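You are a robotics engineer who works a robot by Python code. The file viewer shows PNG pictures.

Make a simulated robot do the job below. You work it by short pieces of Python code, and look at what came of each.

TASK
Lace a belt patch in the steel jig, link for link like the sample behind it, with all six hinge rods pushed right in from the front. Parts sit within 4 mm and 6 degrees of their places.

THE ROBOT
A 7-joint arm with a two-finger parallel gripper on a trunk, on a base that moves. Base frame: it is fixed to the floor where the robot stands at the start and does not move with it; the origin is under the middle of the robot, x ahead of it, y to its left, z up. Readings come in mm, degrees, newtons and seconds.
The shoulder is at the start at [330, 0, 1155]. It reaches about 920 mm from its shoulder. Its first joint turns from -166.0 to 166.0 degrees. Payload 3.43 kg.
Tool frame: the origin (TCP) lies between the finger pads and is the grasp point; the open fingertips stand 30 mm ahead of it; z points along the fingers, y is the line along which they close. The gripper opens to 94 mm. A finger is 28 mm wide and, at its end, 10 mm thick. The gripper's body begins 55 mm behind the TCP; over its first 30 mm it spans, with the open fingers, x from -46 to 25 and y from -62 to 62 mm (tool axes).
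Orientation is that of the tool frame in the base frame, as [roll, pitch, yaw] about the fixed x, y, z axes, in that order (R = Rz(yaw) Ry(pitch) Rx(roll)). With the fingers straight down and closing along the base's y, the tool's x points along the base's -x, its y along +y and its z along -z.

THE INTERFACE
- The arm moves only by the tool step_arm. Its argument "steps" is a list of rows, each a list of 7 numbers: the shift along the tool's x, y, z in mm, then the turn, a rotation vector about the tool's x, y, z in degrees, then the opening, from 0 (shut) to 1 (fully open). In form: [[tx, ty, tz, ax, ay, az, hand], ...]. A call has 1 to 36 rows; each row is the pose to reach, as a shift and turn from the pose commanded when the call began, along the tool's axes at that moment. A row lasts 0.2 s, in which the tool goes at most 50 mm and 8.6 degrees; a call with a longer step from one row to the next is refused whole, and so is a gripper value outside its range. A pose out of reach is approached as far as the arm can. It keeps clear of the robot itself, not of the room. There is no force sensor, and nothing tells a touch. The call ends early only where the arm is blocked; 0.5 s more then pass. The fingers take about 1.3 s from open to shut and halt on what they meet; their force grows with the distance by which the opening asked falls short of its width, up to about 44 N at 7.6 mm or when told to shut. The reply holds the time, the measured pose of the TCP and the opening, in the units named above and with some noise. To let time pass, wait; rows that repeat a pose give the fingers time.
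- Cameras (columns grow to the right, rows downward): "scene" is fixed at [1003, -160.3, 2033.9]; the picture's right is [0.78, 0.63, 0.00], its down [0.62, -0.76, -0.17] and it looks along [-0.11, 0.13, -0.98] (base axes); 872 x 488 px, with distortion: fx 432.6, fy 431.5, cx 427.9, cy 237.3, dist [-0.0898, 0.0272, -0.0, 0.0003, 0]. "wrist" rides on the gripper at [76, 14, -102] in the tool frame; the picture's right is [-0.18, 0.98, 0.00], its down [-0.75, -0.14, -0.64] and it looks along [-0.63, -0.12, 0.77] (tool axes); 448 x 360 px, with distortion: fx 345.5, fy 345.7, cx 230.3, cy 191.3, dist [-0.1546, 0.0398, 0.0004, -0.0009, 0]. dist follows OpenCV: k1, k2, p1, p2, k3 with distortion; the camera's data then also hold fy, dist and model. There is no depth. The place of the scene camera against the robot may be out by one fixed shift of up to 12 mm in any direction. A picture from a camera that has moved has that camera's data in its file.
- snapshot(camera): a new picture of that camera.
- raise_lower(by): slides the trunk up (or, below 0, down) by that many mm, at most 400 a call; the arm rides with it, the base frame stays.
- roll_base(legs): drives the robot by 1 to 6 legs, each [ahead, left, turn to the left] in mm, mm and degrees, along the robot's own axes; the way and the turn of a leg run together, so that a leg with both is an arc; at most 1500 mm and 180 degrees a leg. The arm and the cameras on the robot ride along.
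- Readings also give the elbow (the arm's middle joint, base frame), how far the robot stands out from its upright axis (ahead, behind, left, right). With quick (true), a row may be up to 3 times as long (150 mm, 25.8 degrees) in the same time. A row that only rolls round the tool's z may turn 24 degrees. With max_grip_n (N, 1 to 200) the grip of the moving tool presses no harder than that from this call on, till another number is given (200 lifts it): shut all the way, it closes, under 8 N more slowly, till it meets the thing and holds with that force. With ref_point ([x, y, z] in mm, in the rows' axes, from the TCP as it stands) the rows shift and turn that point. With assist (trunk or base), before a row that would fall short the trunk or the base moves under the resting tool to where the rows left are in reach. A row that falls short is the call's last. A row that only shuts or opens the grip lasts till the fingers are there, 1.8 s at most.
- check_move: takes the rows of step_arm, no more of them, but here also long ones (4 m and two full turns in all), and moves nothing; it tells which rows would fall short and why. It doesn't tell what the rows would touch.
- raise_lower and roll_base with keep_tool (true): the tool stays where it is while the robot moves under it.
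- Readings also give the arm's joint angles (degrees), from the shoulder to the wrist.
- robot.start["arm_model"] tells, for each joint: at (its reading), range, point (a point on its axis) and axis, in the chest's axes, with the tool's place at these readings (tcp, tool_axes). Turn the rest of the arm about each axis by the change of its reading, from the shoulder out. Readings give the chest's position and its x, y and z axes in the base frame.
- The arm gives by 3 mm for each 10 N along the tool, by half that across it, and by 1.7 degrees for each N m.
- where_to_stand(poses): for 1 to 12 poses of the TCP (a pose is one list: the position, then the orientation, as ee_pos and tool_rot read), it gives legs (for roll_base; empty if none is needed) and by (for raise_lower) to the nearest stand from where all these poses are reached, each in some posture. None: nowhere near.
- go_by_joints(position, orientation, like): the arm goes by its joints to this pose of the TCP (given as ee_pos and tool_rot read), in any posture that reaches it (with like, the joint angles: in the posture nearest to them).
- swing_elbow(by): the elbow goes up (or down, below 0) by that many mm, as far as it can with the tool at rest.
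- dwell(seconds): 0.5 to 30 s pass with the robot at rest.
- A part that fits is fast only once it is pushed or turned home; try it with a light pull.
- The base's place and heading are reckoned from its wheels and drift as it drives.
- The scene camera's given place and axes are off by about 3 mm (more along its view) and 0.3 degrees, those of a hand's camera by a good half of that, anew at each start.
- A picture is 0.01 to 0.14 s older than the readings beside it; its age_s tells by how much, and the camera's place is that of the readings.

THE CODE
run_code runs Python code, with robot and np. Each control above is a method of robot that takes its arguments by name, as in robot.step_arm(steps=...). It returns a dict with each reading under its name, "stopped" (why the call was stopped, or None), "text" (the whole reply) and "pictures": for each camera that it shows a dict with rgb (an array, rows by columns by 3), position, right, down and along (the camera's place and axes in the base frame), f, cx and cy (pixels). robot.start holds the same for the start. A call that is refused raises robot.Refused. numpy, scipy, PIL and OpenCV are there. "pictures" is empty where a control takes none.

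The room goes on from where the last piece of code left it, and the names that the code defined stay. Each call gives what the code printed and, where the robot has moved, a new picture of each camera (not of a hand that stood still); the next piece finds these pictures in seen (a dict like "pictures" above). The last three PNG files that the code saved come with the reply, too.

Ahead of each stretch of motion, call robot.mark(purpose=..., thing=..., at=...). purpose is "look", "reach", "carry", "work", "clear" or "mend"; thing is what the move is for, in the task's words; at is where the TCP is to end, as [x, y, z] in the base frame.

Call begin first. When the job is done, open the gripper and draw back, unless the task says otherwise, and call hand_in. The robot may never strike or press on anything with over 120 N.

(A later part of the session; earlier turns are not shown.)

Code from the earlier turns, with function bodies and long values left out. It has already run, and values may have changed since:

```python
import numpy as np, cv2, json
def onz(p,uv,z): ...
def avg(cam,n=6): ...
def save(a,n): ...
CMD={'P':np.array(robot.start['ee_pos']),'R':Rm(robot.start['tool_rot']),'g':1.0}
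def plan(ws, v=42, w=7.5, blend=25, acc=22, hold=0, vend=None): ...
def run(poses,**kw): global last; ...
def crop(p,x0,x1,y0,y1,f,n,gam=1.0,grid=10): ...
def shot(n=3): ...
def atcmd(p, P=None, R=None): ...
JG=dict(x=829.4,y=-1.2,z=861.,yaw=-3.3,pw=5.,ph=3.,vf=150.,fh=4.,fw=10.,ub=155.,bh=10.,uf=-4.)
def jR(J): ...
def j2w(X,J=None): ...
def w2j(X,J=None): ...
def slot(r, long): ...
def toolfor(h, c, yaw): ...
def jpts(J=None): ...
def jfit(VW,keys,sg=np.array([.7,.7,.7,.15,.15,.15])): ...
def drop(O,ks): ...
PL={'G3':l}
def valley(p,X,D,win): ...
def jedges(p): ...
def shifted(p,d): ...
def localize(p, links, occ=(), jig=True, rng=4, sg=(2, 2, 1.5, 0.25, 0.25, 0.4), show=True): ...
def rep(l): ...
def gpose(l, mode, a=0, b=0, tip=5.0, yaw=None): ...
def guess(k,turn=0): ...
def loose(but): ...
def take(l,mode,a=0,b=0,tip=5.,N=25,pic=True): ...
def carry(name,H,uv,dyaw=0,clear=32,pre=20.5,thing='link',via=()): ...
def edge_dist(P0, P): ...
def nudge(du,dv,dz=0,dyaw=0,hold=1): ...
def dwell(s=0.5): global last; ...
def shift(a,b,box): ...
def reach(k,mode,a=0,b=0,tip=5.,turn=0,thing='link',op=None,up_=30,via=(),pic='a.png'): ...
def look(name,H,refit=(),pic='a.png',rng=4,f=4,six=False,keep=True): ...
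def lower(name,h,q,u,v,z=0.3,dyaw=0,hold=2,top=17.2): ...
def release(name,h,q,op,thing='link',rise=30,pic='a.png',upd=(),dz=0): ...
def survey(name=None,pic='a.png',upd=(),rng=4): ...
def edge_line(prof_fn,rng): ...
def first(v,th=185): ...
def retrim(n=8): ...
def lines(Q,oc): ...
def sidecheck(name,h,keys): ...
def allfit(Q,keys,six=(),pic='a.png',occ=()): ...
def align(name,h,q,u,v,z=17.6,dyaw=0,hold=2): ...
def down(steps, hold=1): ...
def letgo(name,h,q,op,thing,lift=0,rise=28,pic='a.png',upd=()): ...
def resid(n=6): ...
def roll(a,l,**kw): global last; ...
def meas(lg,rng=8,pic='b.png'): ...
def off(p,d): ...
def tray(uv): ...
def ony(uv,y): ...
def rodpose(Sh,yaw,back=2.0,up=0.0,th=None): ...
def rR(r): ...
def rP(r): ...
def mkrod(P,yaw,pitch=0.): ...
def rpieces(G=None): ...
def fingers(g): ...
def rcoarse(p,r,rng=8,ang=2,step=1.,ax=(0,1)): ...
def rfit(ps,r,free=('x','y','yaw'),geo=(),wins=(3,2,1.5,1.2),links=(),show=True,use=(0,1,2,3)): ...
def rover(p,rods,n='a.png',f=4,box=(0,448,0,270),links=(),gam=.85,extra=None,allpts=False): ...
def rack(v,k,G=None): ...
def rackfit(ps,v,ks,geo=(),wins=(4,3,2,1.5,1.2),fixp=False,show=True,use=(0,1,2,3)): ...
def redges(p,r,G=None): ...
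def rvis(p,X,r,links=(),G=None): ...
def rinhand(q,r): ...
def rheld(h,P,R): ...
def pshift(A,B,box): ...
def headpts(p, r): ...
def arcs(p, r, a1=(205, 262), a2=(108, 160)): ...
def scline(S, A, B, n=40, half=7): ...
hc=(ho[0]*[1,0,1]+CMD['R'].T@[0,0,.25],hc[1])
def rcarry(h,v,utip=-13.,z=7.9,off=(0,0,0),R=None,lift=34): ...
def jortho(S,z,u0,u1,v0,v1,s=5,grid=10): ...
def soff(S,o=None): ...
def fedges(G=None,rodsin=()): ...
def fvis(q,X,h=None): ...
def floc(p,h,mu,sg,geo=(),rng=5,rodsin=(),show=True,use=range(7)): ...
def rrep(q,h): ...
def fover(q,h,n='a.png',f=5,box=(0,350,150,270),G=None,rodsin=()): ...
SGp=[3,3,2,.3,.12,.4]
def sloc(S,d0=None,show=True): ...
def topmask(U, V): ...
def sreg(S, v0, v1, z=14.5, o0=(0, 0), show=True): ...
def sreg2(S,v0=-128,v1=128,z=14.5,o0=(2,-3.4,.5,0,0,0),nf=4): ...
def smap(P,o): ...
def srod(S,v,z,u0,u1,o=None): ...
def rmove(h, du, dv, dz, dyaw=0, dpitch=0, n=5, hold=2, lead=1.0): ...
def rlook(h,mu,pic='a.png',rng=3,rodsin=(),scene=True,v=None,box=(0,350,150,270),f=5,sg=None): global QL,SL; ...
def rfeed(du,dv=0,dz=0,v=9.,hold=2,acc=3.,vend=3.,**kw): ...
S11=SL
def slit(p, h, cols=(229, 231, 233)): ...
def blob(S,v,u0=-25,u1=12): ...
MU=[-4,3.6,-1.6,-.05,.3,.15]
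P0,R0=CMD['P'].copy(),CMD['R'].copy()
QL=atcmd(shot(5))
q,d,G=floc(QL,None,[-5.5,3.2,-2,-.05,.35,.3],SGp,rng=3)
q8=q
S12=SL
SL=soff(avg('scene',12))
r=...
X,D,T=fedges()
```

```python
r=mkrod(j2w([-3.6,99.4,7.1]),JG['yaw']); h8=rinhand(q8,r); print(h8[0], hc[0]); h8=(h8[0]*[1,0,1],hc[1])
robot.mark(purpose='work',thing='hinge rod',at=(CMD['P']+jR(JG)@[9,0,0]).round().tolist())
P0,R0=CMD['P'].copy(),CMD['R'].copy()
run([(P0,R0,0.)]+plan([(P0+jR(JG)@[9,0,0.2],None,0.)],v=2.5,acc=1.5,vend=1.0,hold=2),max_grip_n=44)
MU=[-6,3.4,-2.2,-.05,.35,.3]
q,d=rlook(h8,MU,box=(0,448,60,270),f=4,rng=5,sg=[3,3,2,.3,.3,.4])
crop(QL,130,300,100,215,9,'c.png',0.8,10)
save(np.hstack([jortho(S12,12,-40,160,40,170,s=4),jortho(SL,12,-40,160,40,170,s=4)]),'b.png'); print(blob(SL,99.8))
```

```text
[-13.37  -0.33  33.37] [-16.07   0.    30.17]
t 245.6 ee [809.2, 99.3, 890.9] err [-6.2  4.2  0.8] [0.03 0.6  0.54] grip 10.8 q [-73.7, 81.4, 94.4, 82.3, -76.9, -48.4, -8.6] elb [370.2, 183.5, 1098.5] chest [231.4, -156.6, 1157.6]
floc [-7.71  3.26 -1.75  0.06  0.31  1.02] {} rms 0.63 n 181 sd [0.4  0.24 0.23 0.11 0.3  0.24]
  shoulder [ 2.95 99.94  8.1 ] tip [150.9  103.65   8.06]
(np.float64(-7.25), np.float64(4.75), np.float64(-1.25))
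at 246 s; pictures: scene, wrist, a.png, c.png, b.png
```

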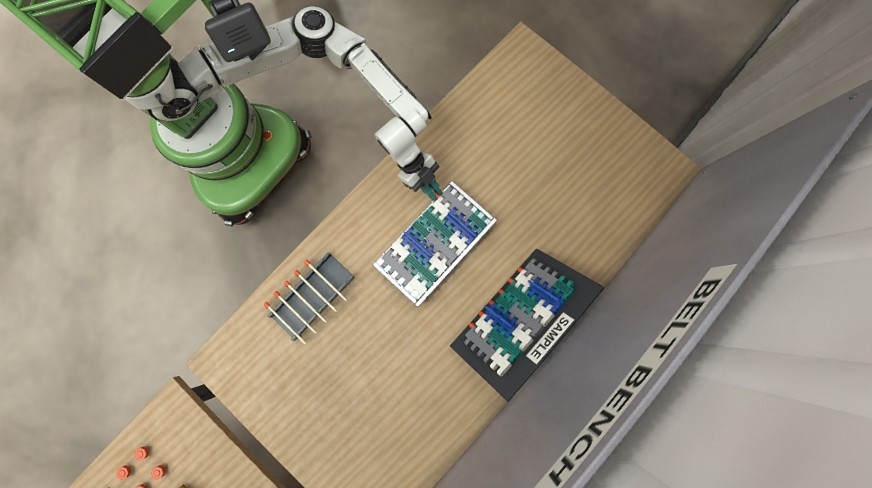

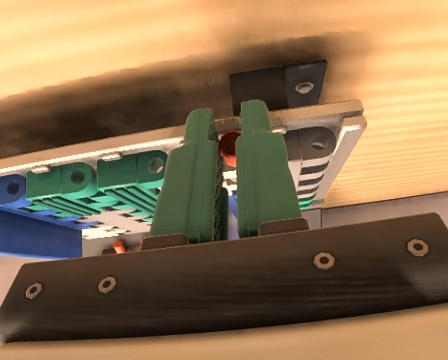

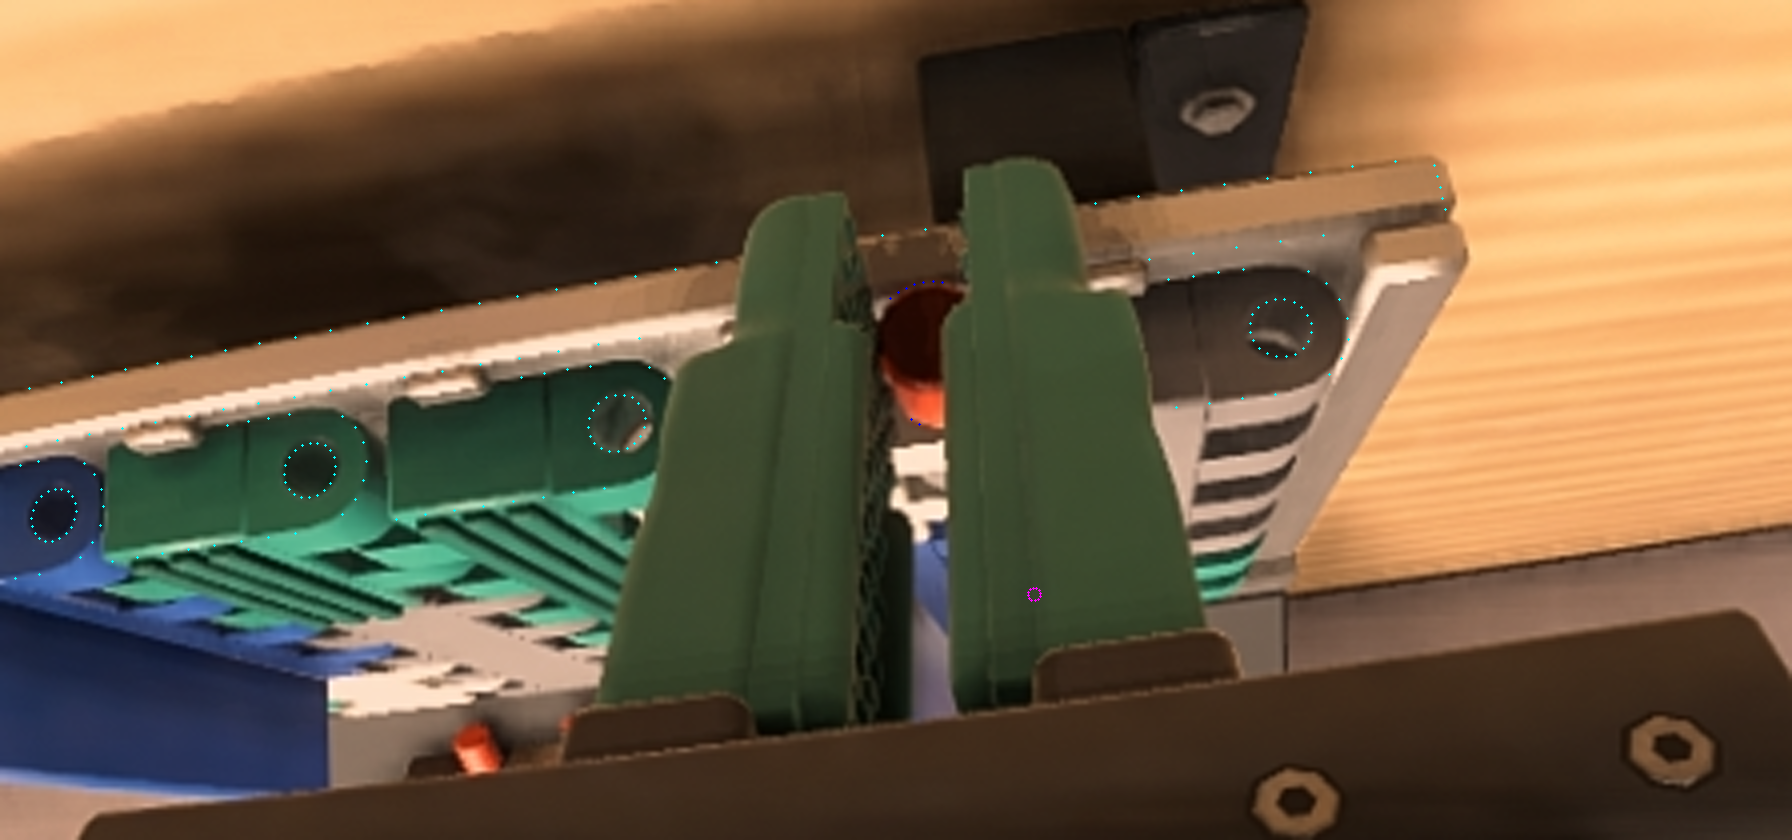

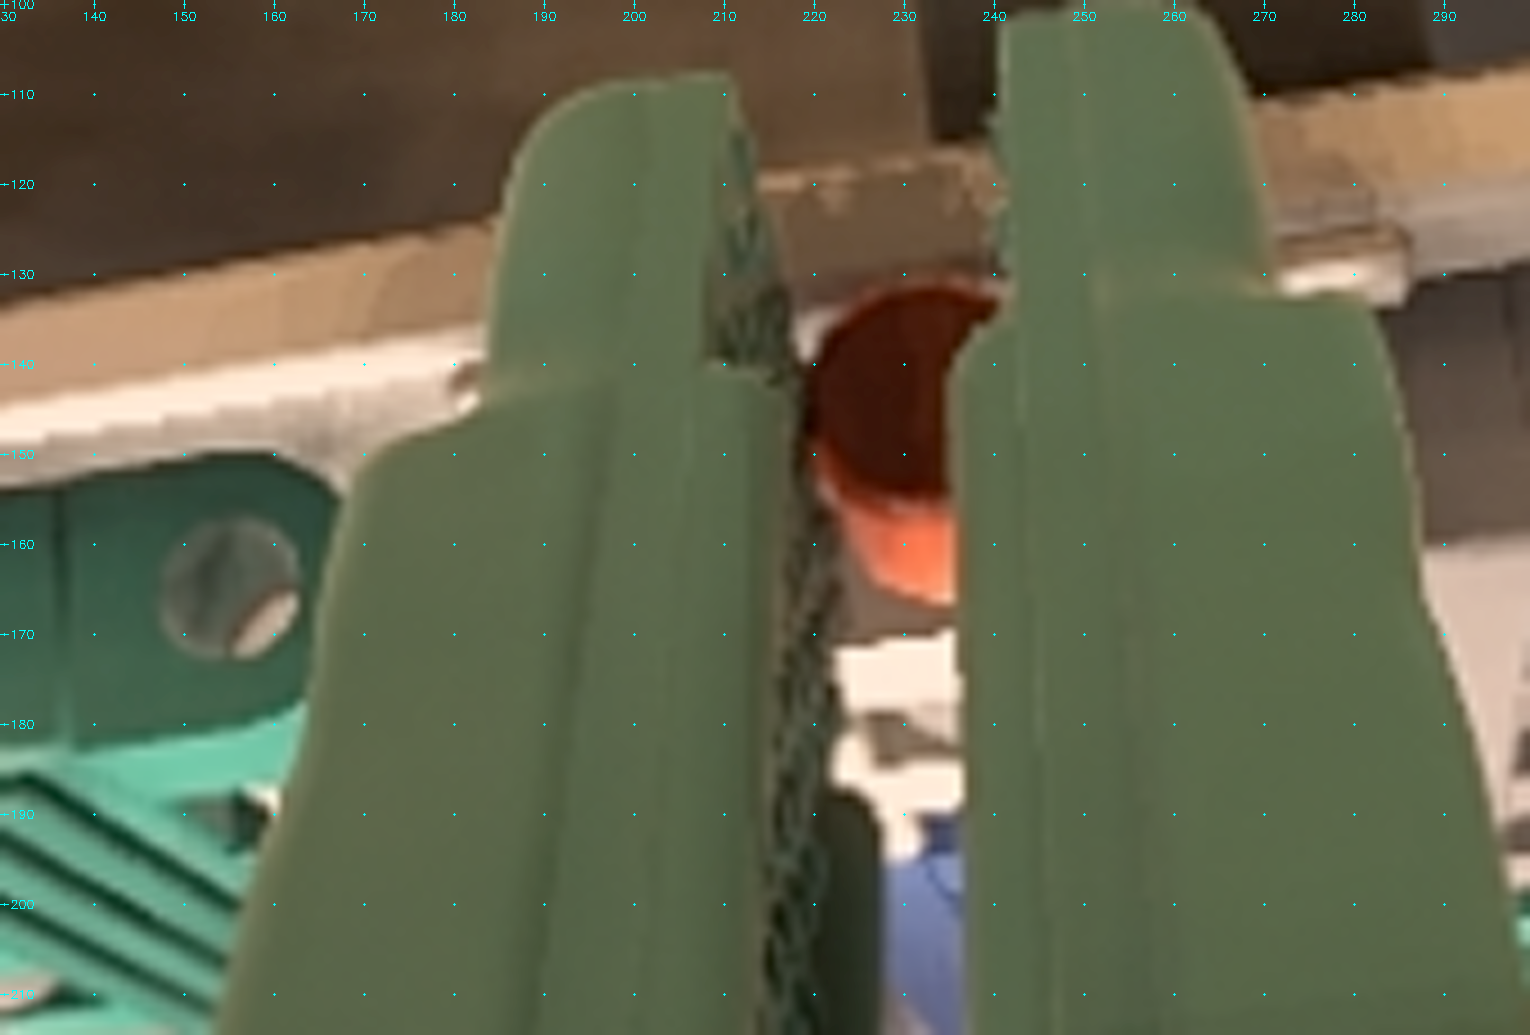

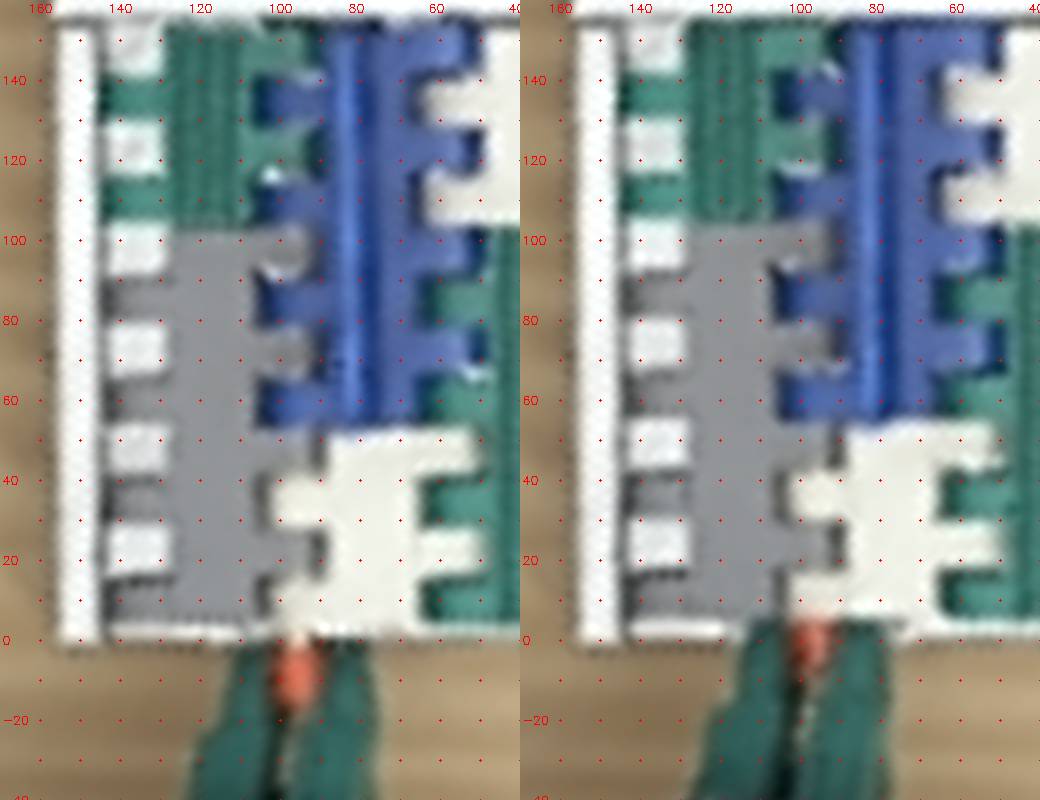

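```python
S13=SL; Q9=QL
rfeed(4.0,0,-0.3,v=1.5,acc=1.0,vend=1.0,hold=2)
MU=[-9,3.6,-1.8,-.05,.7,.4]
q,d=rlook(h8,MU,box=(0,448,60,270),f=4,rng=5,sg=[3,3,2,.3,.3,.4])
crop(QL,130,300,100,215,9,'c.png',0.8,10)
save(np.hstack([jortho(S13,12,-40,160,40,170,s=4),jortho(SL,12,-40,160,40,170,s=4)]),'b.png'); print(blob(SL,99.8))
```

```text
t 246.9 ee [808.4, 99.5, 891.7] err [-10.9   4.6   1.9] [-0.11  0.91  0.32] grip 10.8 q [-73.5, 81.4, 94.3, 81.8, -77.3, -48.7, -8.1] elb [367.3, 183.3, 1096.3] chest [231.0, -156.6, 1157.7]
floc [-9.78  4.01 -1.96 -0.18  0.68  0.46] {} rms 0.65 n 188 sd [0.33 0.2  0.2  0.1  0.29 0.2 ]
  shoulder [  4.72 100.17   7.41] tip [152.7  102.43   6.44]
(np.float64(-6.0), np.float64(5.25), np.float64(-0.375))
at 247 s; pictures: scene, wrist, a.png, c.png, b.png
```

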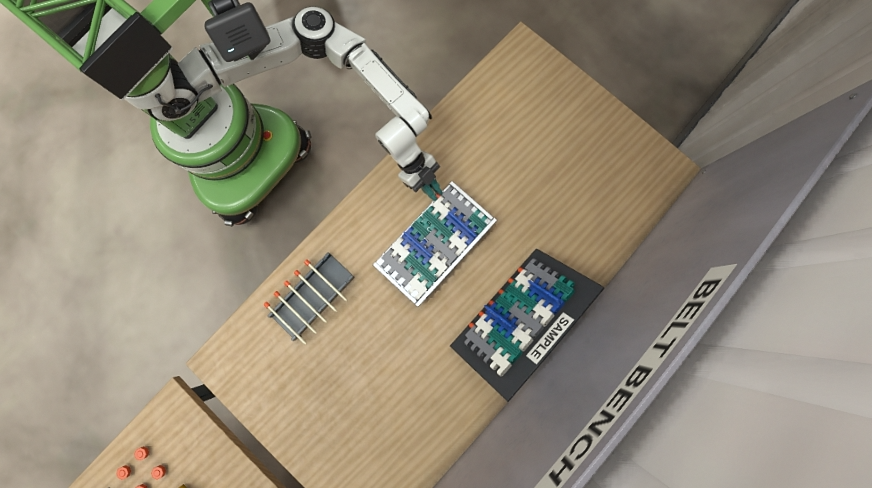

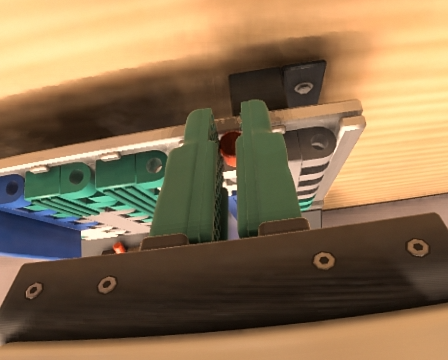

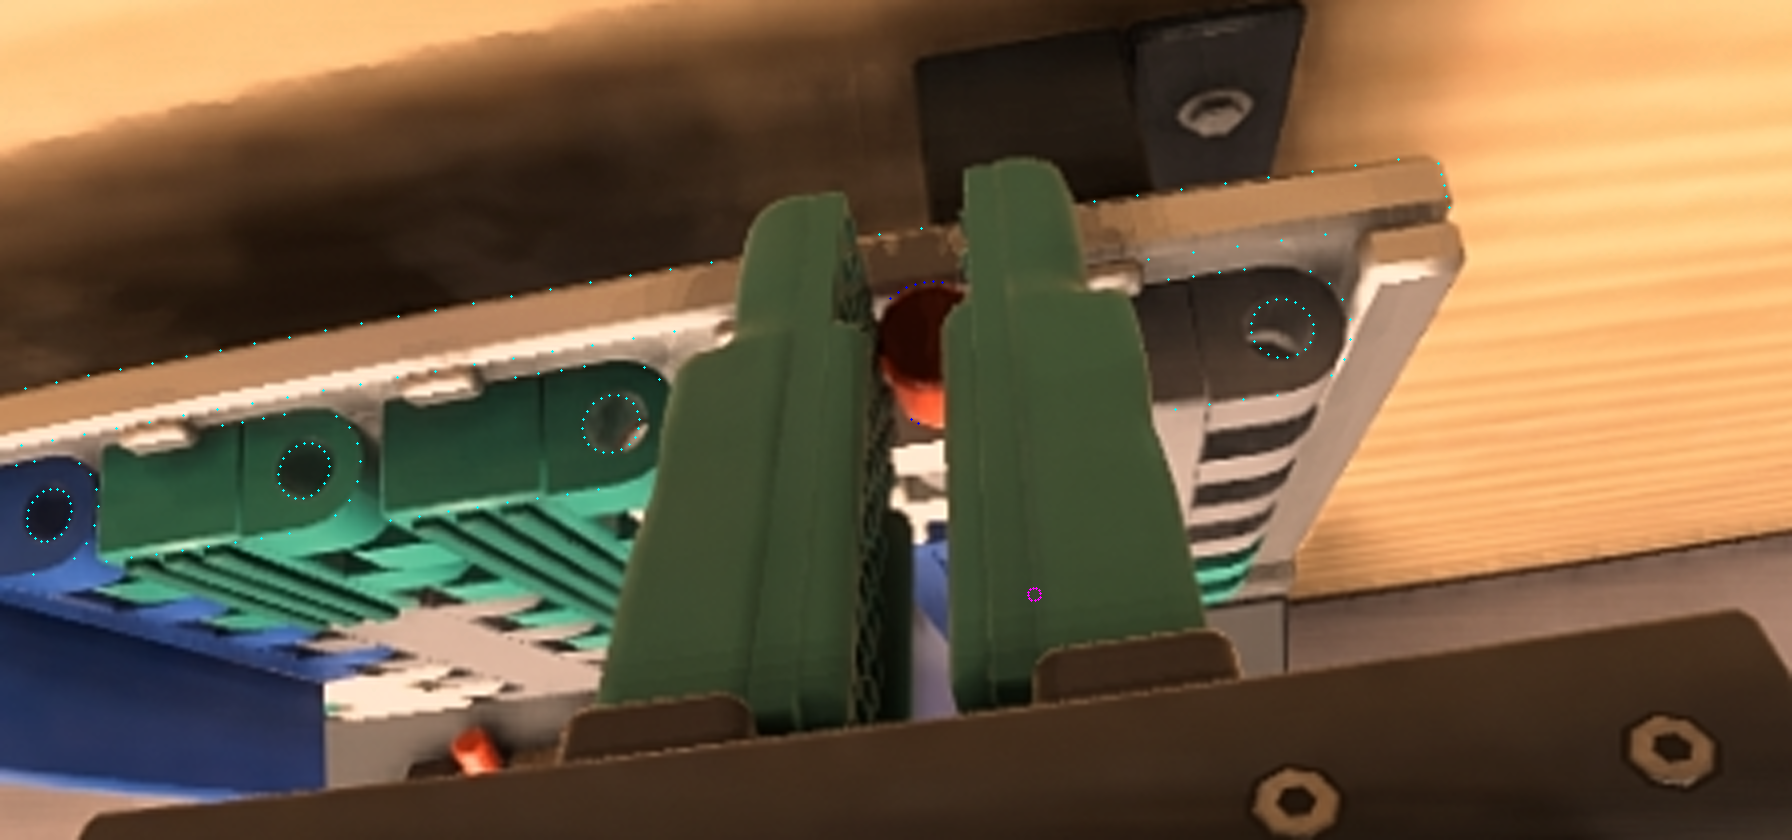

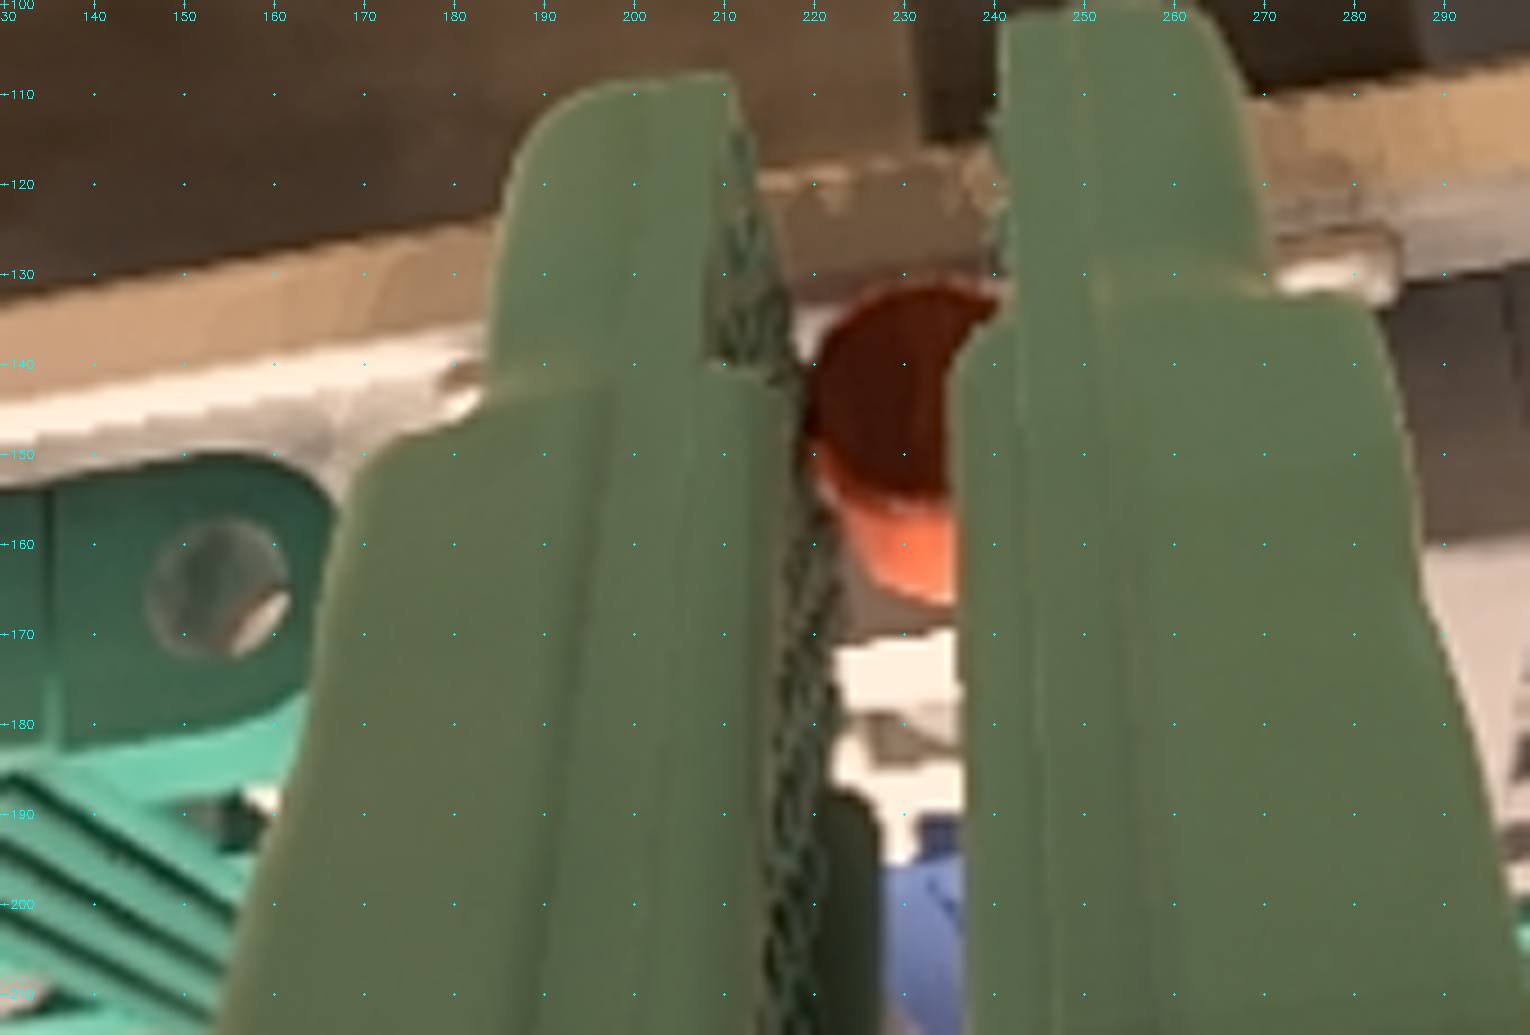

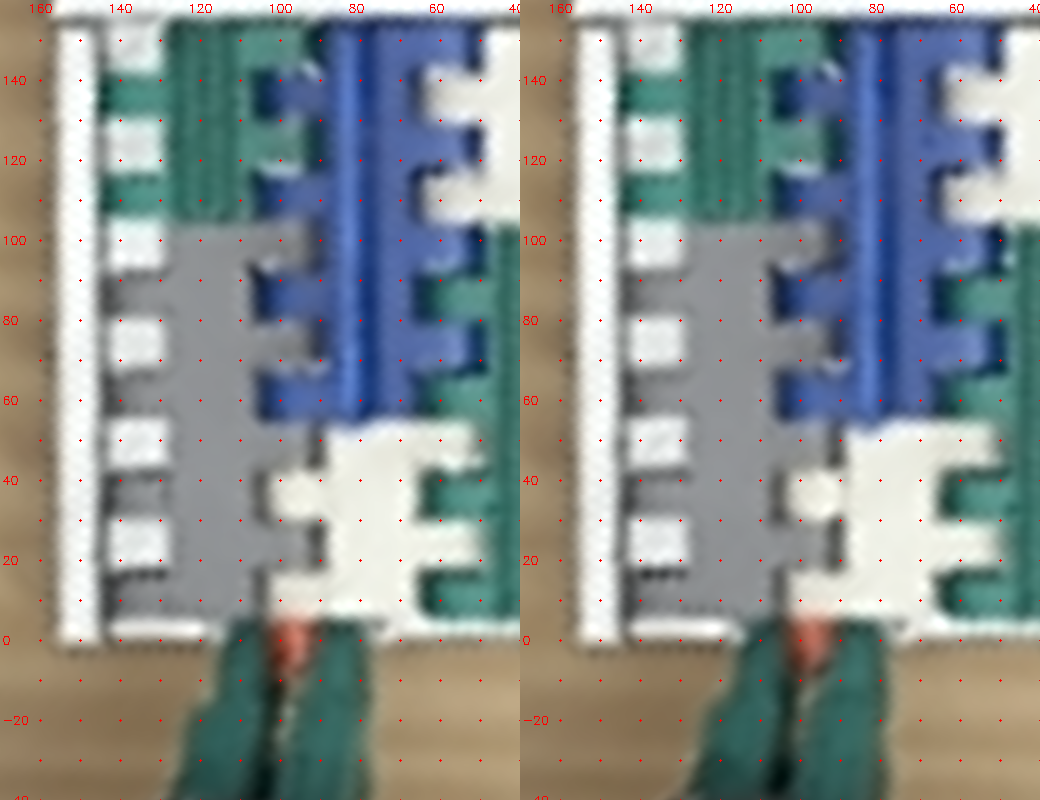

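```python
S14=SL; Q10=QL
rfeed(-10.5,0,0,v=3.,acc=2,vend=1.0,hold=2)
MU=[-4.5,3.4,-2,-.05,.2,.4]
q,d=rlook(h8,MU,box=(0,448,60,270),f=4,rng=5,sg=[3,3,2,.3,.3,.4])
crop(QL,130,300,100,215,9,'c.png',0.8,10)
save(np.hstack([jortho(S14,12,-40,160,40,170,s=4),jortho(SL,12,-40,160,40,170,s=4)]),'b.png'); print(blob(SL,99.8))
```

```text
t 248.6 ee [802.6, 98.9, 890.2] err [-6.3  3.4  0.4] [0.02 0.3  0.64] grip 11.3 q [-74.6, 81.2, 94.4, 83.4, -76.3, -48.5, -9.1] elb [365.1, 184.3, 1098.7] chest [231.5, -156.7, 1157.6]
floc [-5.67  2.7  -2.47 -0.07  0.14  0.83] {} rms 0.63 n 180 sd [0.44 0.27 0.25 0.11 0.31 0.26]
  shoulder [-1.42 99.38  7.17] tip [146.54 102.6    7.57]
(np.float64(-13.75), np.float64(0.0), np.float64(-6.875))
at 249 s; pictures: scene, wrist, a.png, c.png, b.png
```

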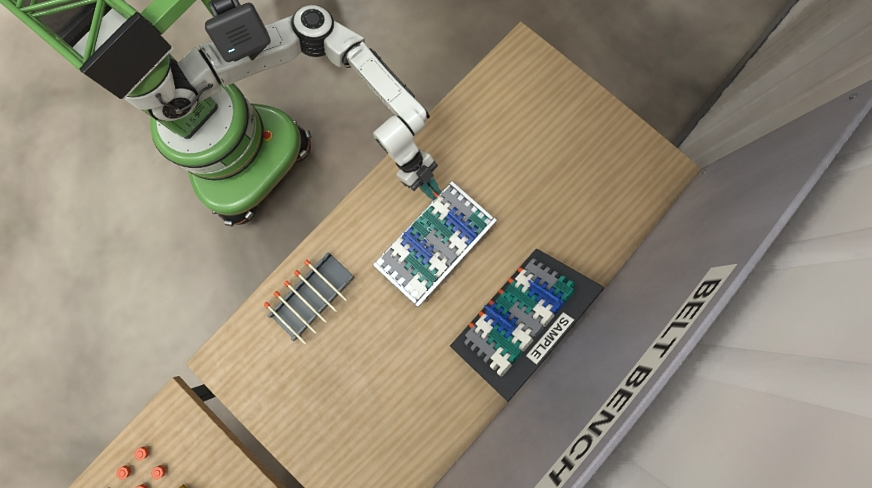

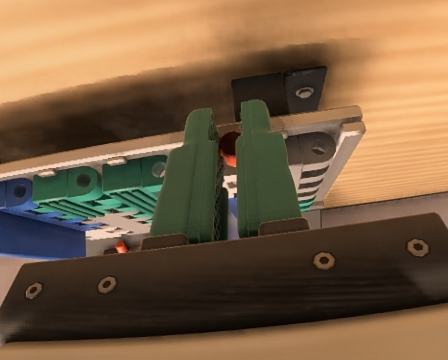

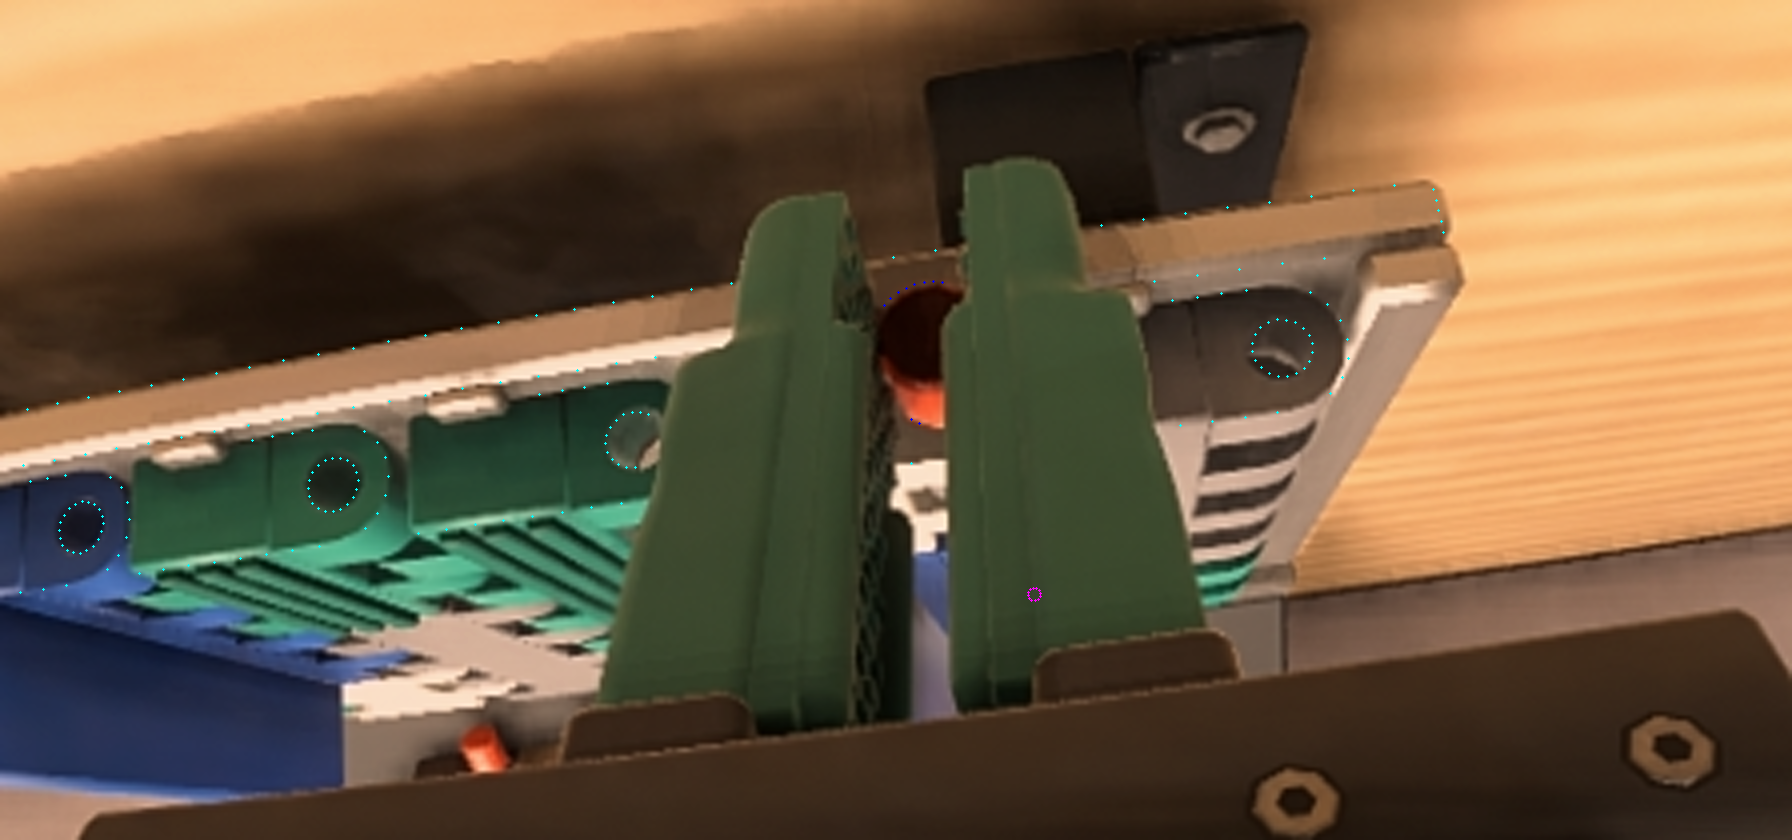

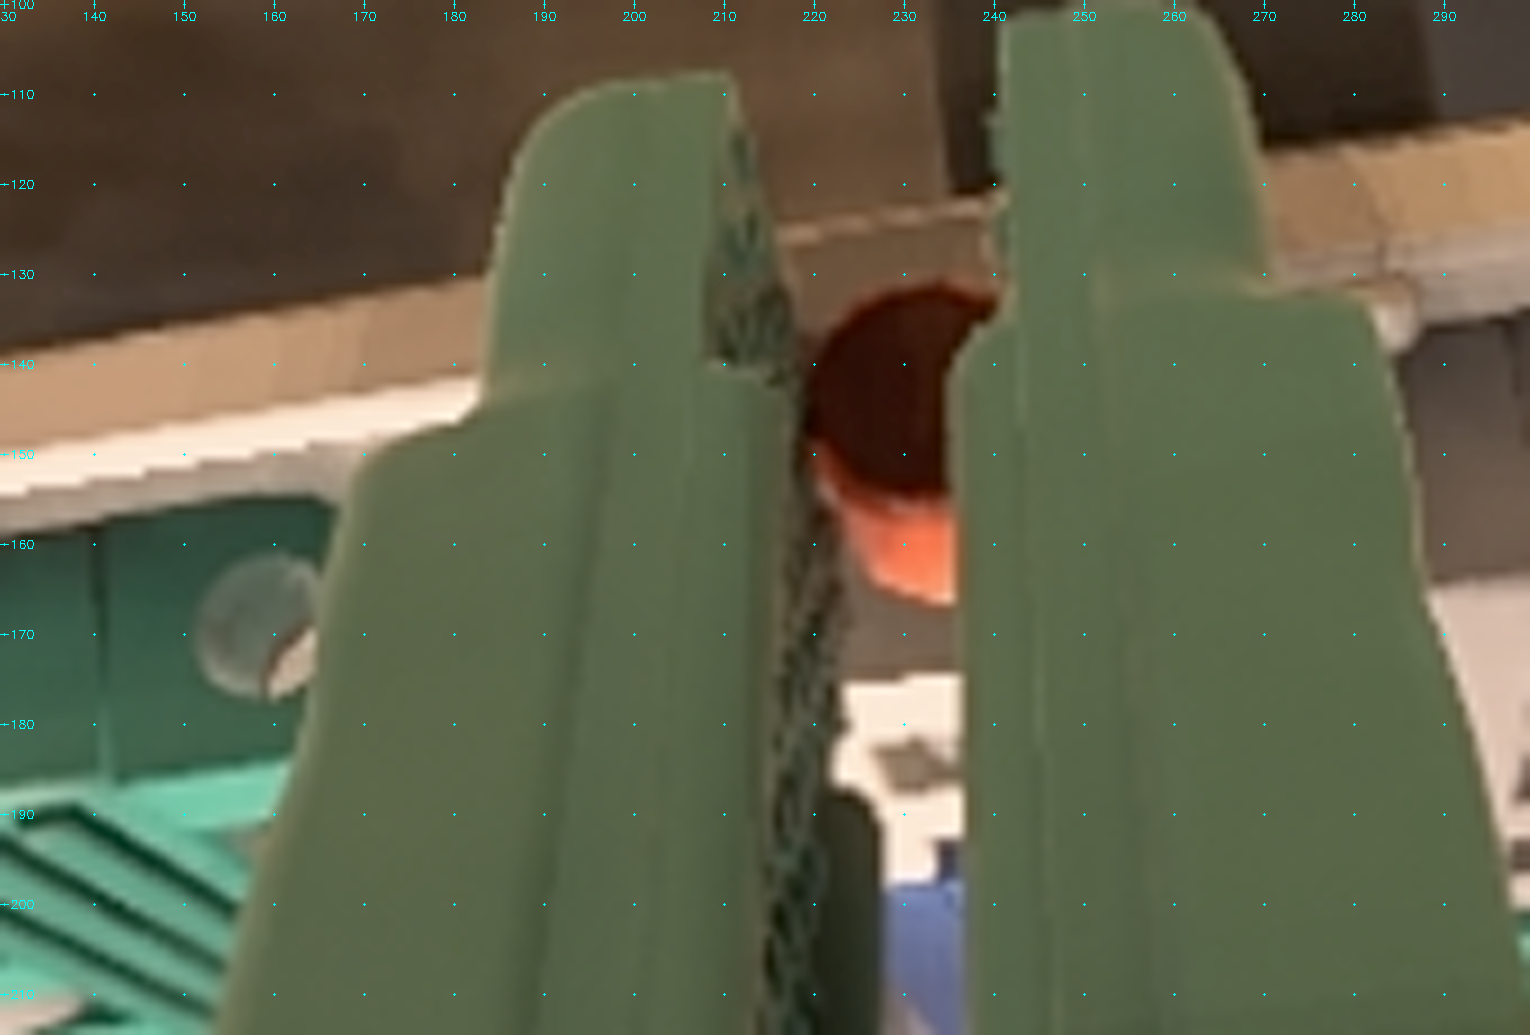

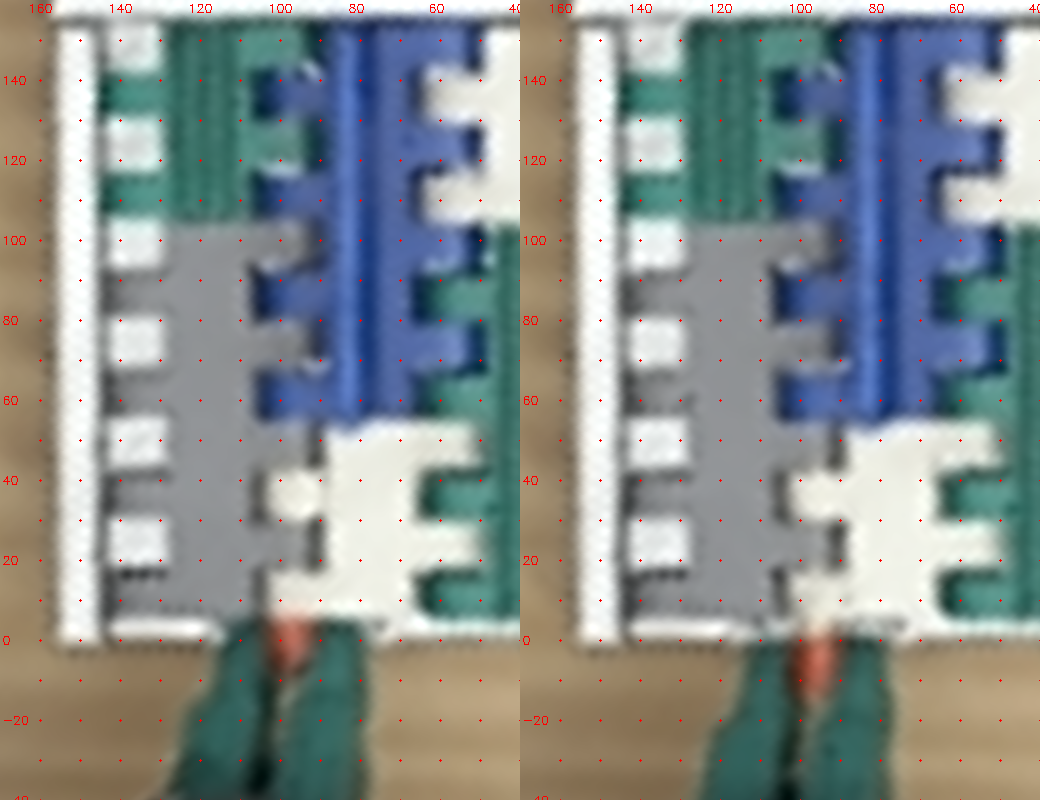

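```python
S15=SL; Q11=QL
robot.mark(purpose='mend',thing='hinge rod',at=(CMD['P']+jR(JG)@[5,0,0]).round().tolist())
P0,R0=CMD['P'].copy(),CMD['R'].copy(); U=jR(JG)[:,0]
ps=plan([(P0-13*U,None,0.)],v=5,acc=2.5,vend=2,hold=1)
P1=P0-13*U; P2=P1-2.6*U+[0,0,.2]
ps+=[(P1,R0,20/94)]+[(P1+(P2-P1)*s,R0,20/94) for s in (.35,.8,1,1)]+[(P2,R0,0.)]
run(ps,max_grip_n=44)
h9=(h8[0]+R0.T@(P1-P2),h8[1]); print(h9[0])
robot.mark(purpose='work',thing='hinge rod',at=(CMD['P']+20*U).round().tolist())
rfeed(19.5,0,0.4,v=5,acc=2.5,vend=1.0,hold=2)
MU=[-6,3.2,-2.2,-.05,.3,.5]
q,d=rlook(h9,MU,box=(0,448,60,270),f=4,rng=5,sg=[3,3,2,.3,.3,.4])
crop(QL,130,300,100,215,9,'c.png',0.8,10)
save(np.hstack([jortho(S14,12,-40,160,40,170,s=4),jortho(SL,12,-40,160,40,170,s=4)]),'b.png'); print(blob(SL,99.8))
```

```text
t 251.9 ee [787.4, 100.0, 891.2] err [-5.9  3.4  1.2] [-0.05  0.5   0.48] grip 11.3 q [-77.0, 81.7, 95.2, 86.6, -75.9, -48.2, -10.2] elb [350.1, 193.6, 1102.4] chest [231.8, -157.0, 1157.8]
[-15.33  -0.02  35.1 ]
t 254.0 ee [806.5, 98.2, 890.8] err [-6.3  2.9  0.4] [-0.06  0.4   0.48] grip 11.3 q [-74.2, 81.2, 94.3, 82.9, -76.5, -48.4, -8.9] elb [368.6, 185.7, 1096.9] chest [231.7, -157.0, 1157.8]
floc [-7.01  2.87 -2.07  0.01  0.24  0.99] {} rms 0.64 n 186 sd [0.41 0.24 0.24 0.11 0.31 0.24]
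  shoulder [ 3.69 99.61  7.92] tip [151.65 103.24   8.06]
(np.float64(-7.75), np.float64(4.75), np.float64(-1.5))
at 254 s; pictures: scene, wrist, a.png, c.png, b.png
```

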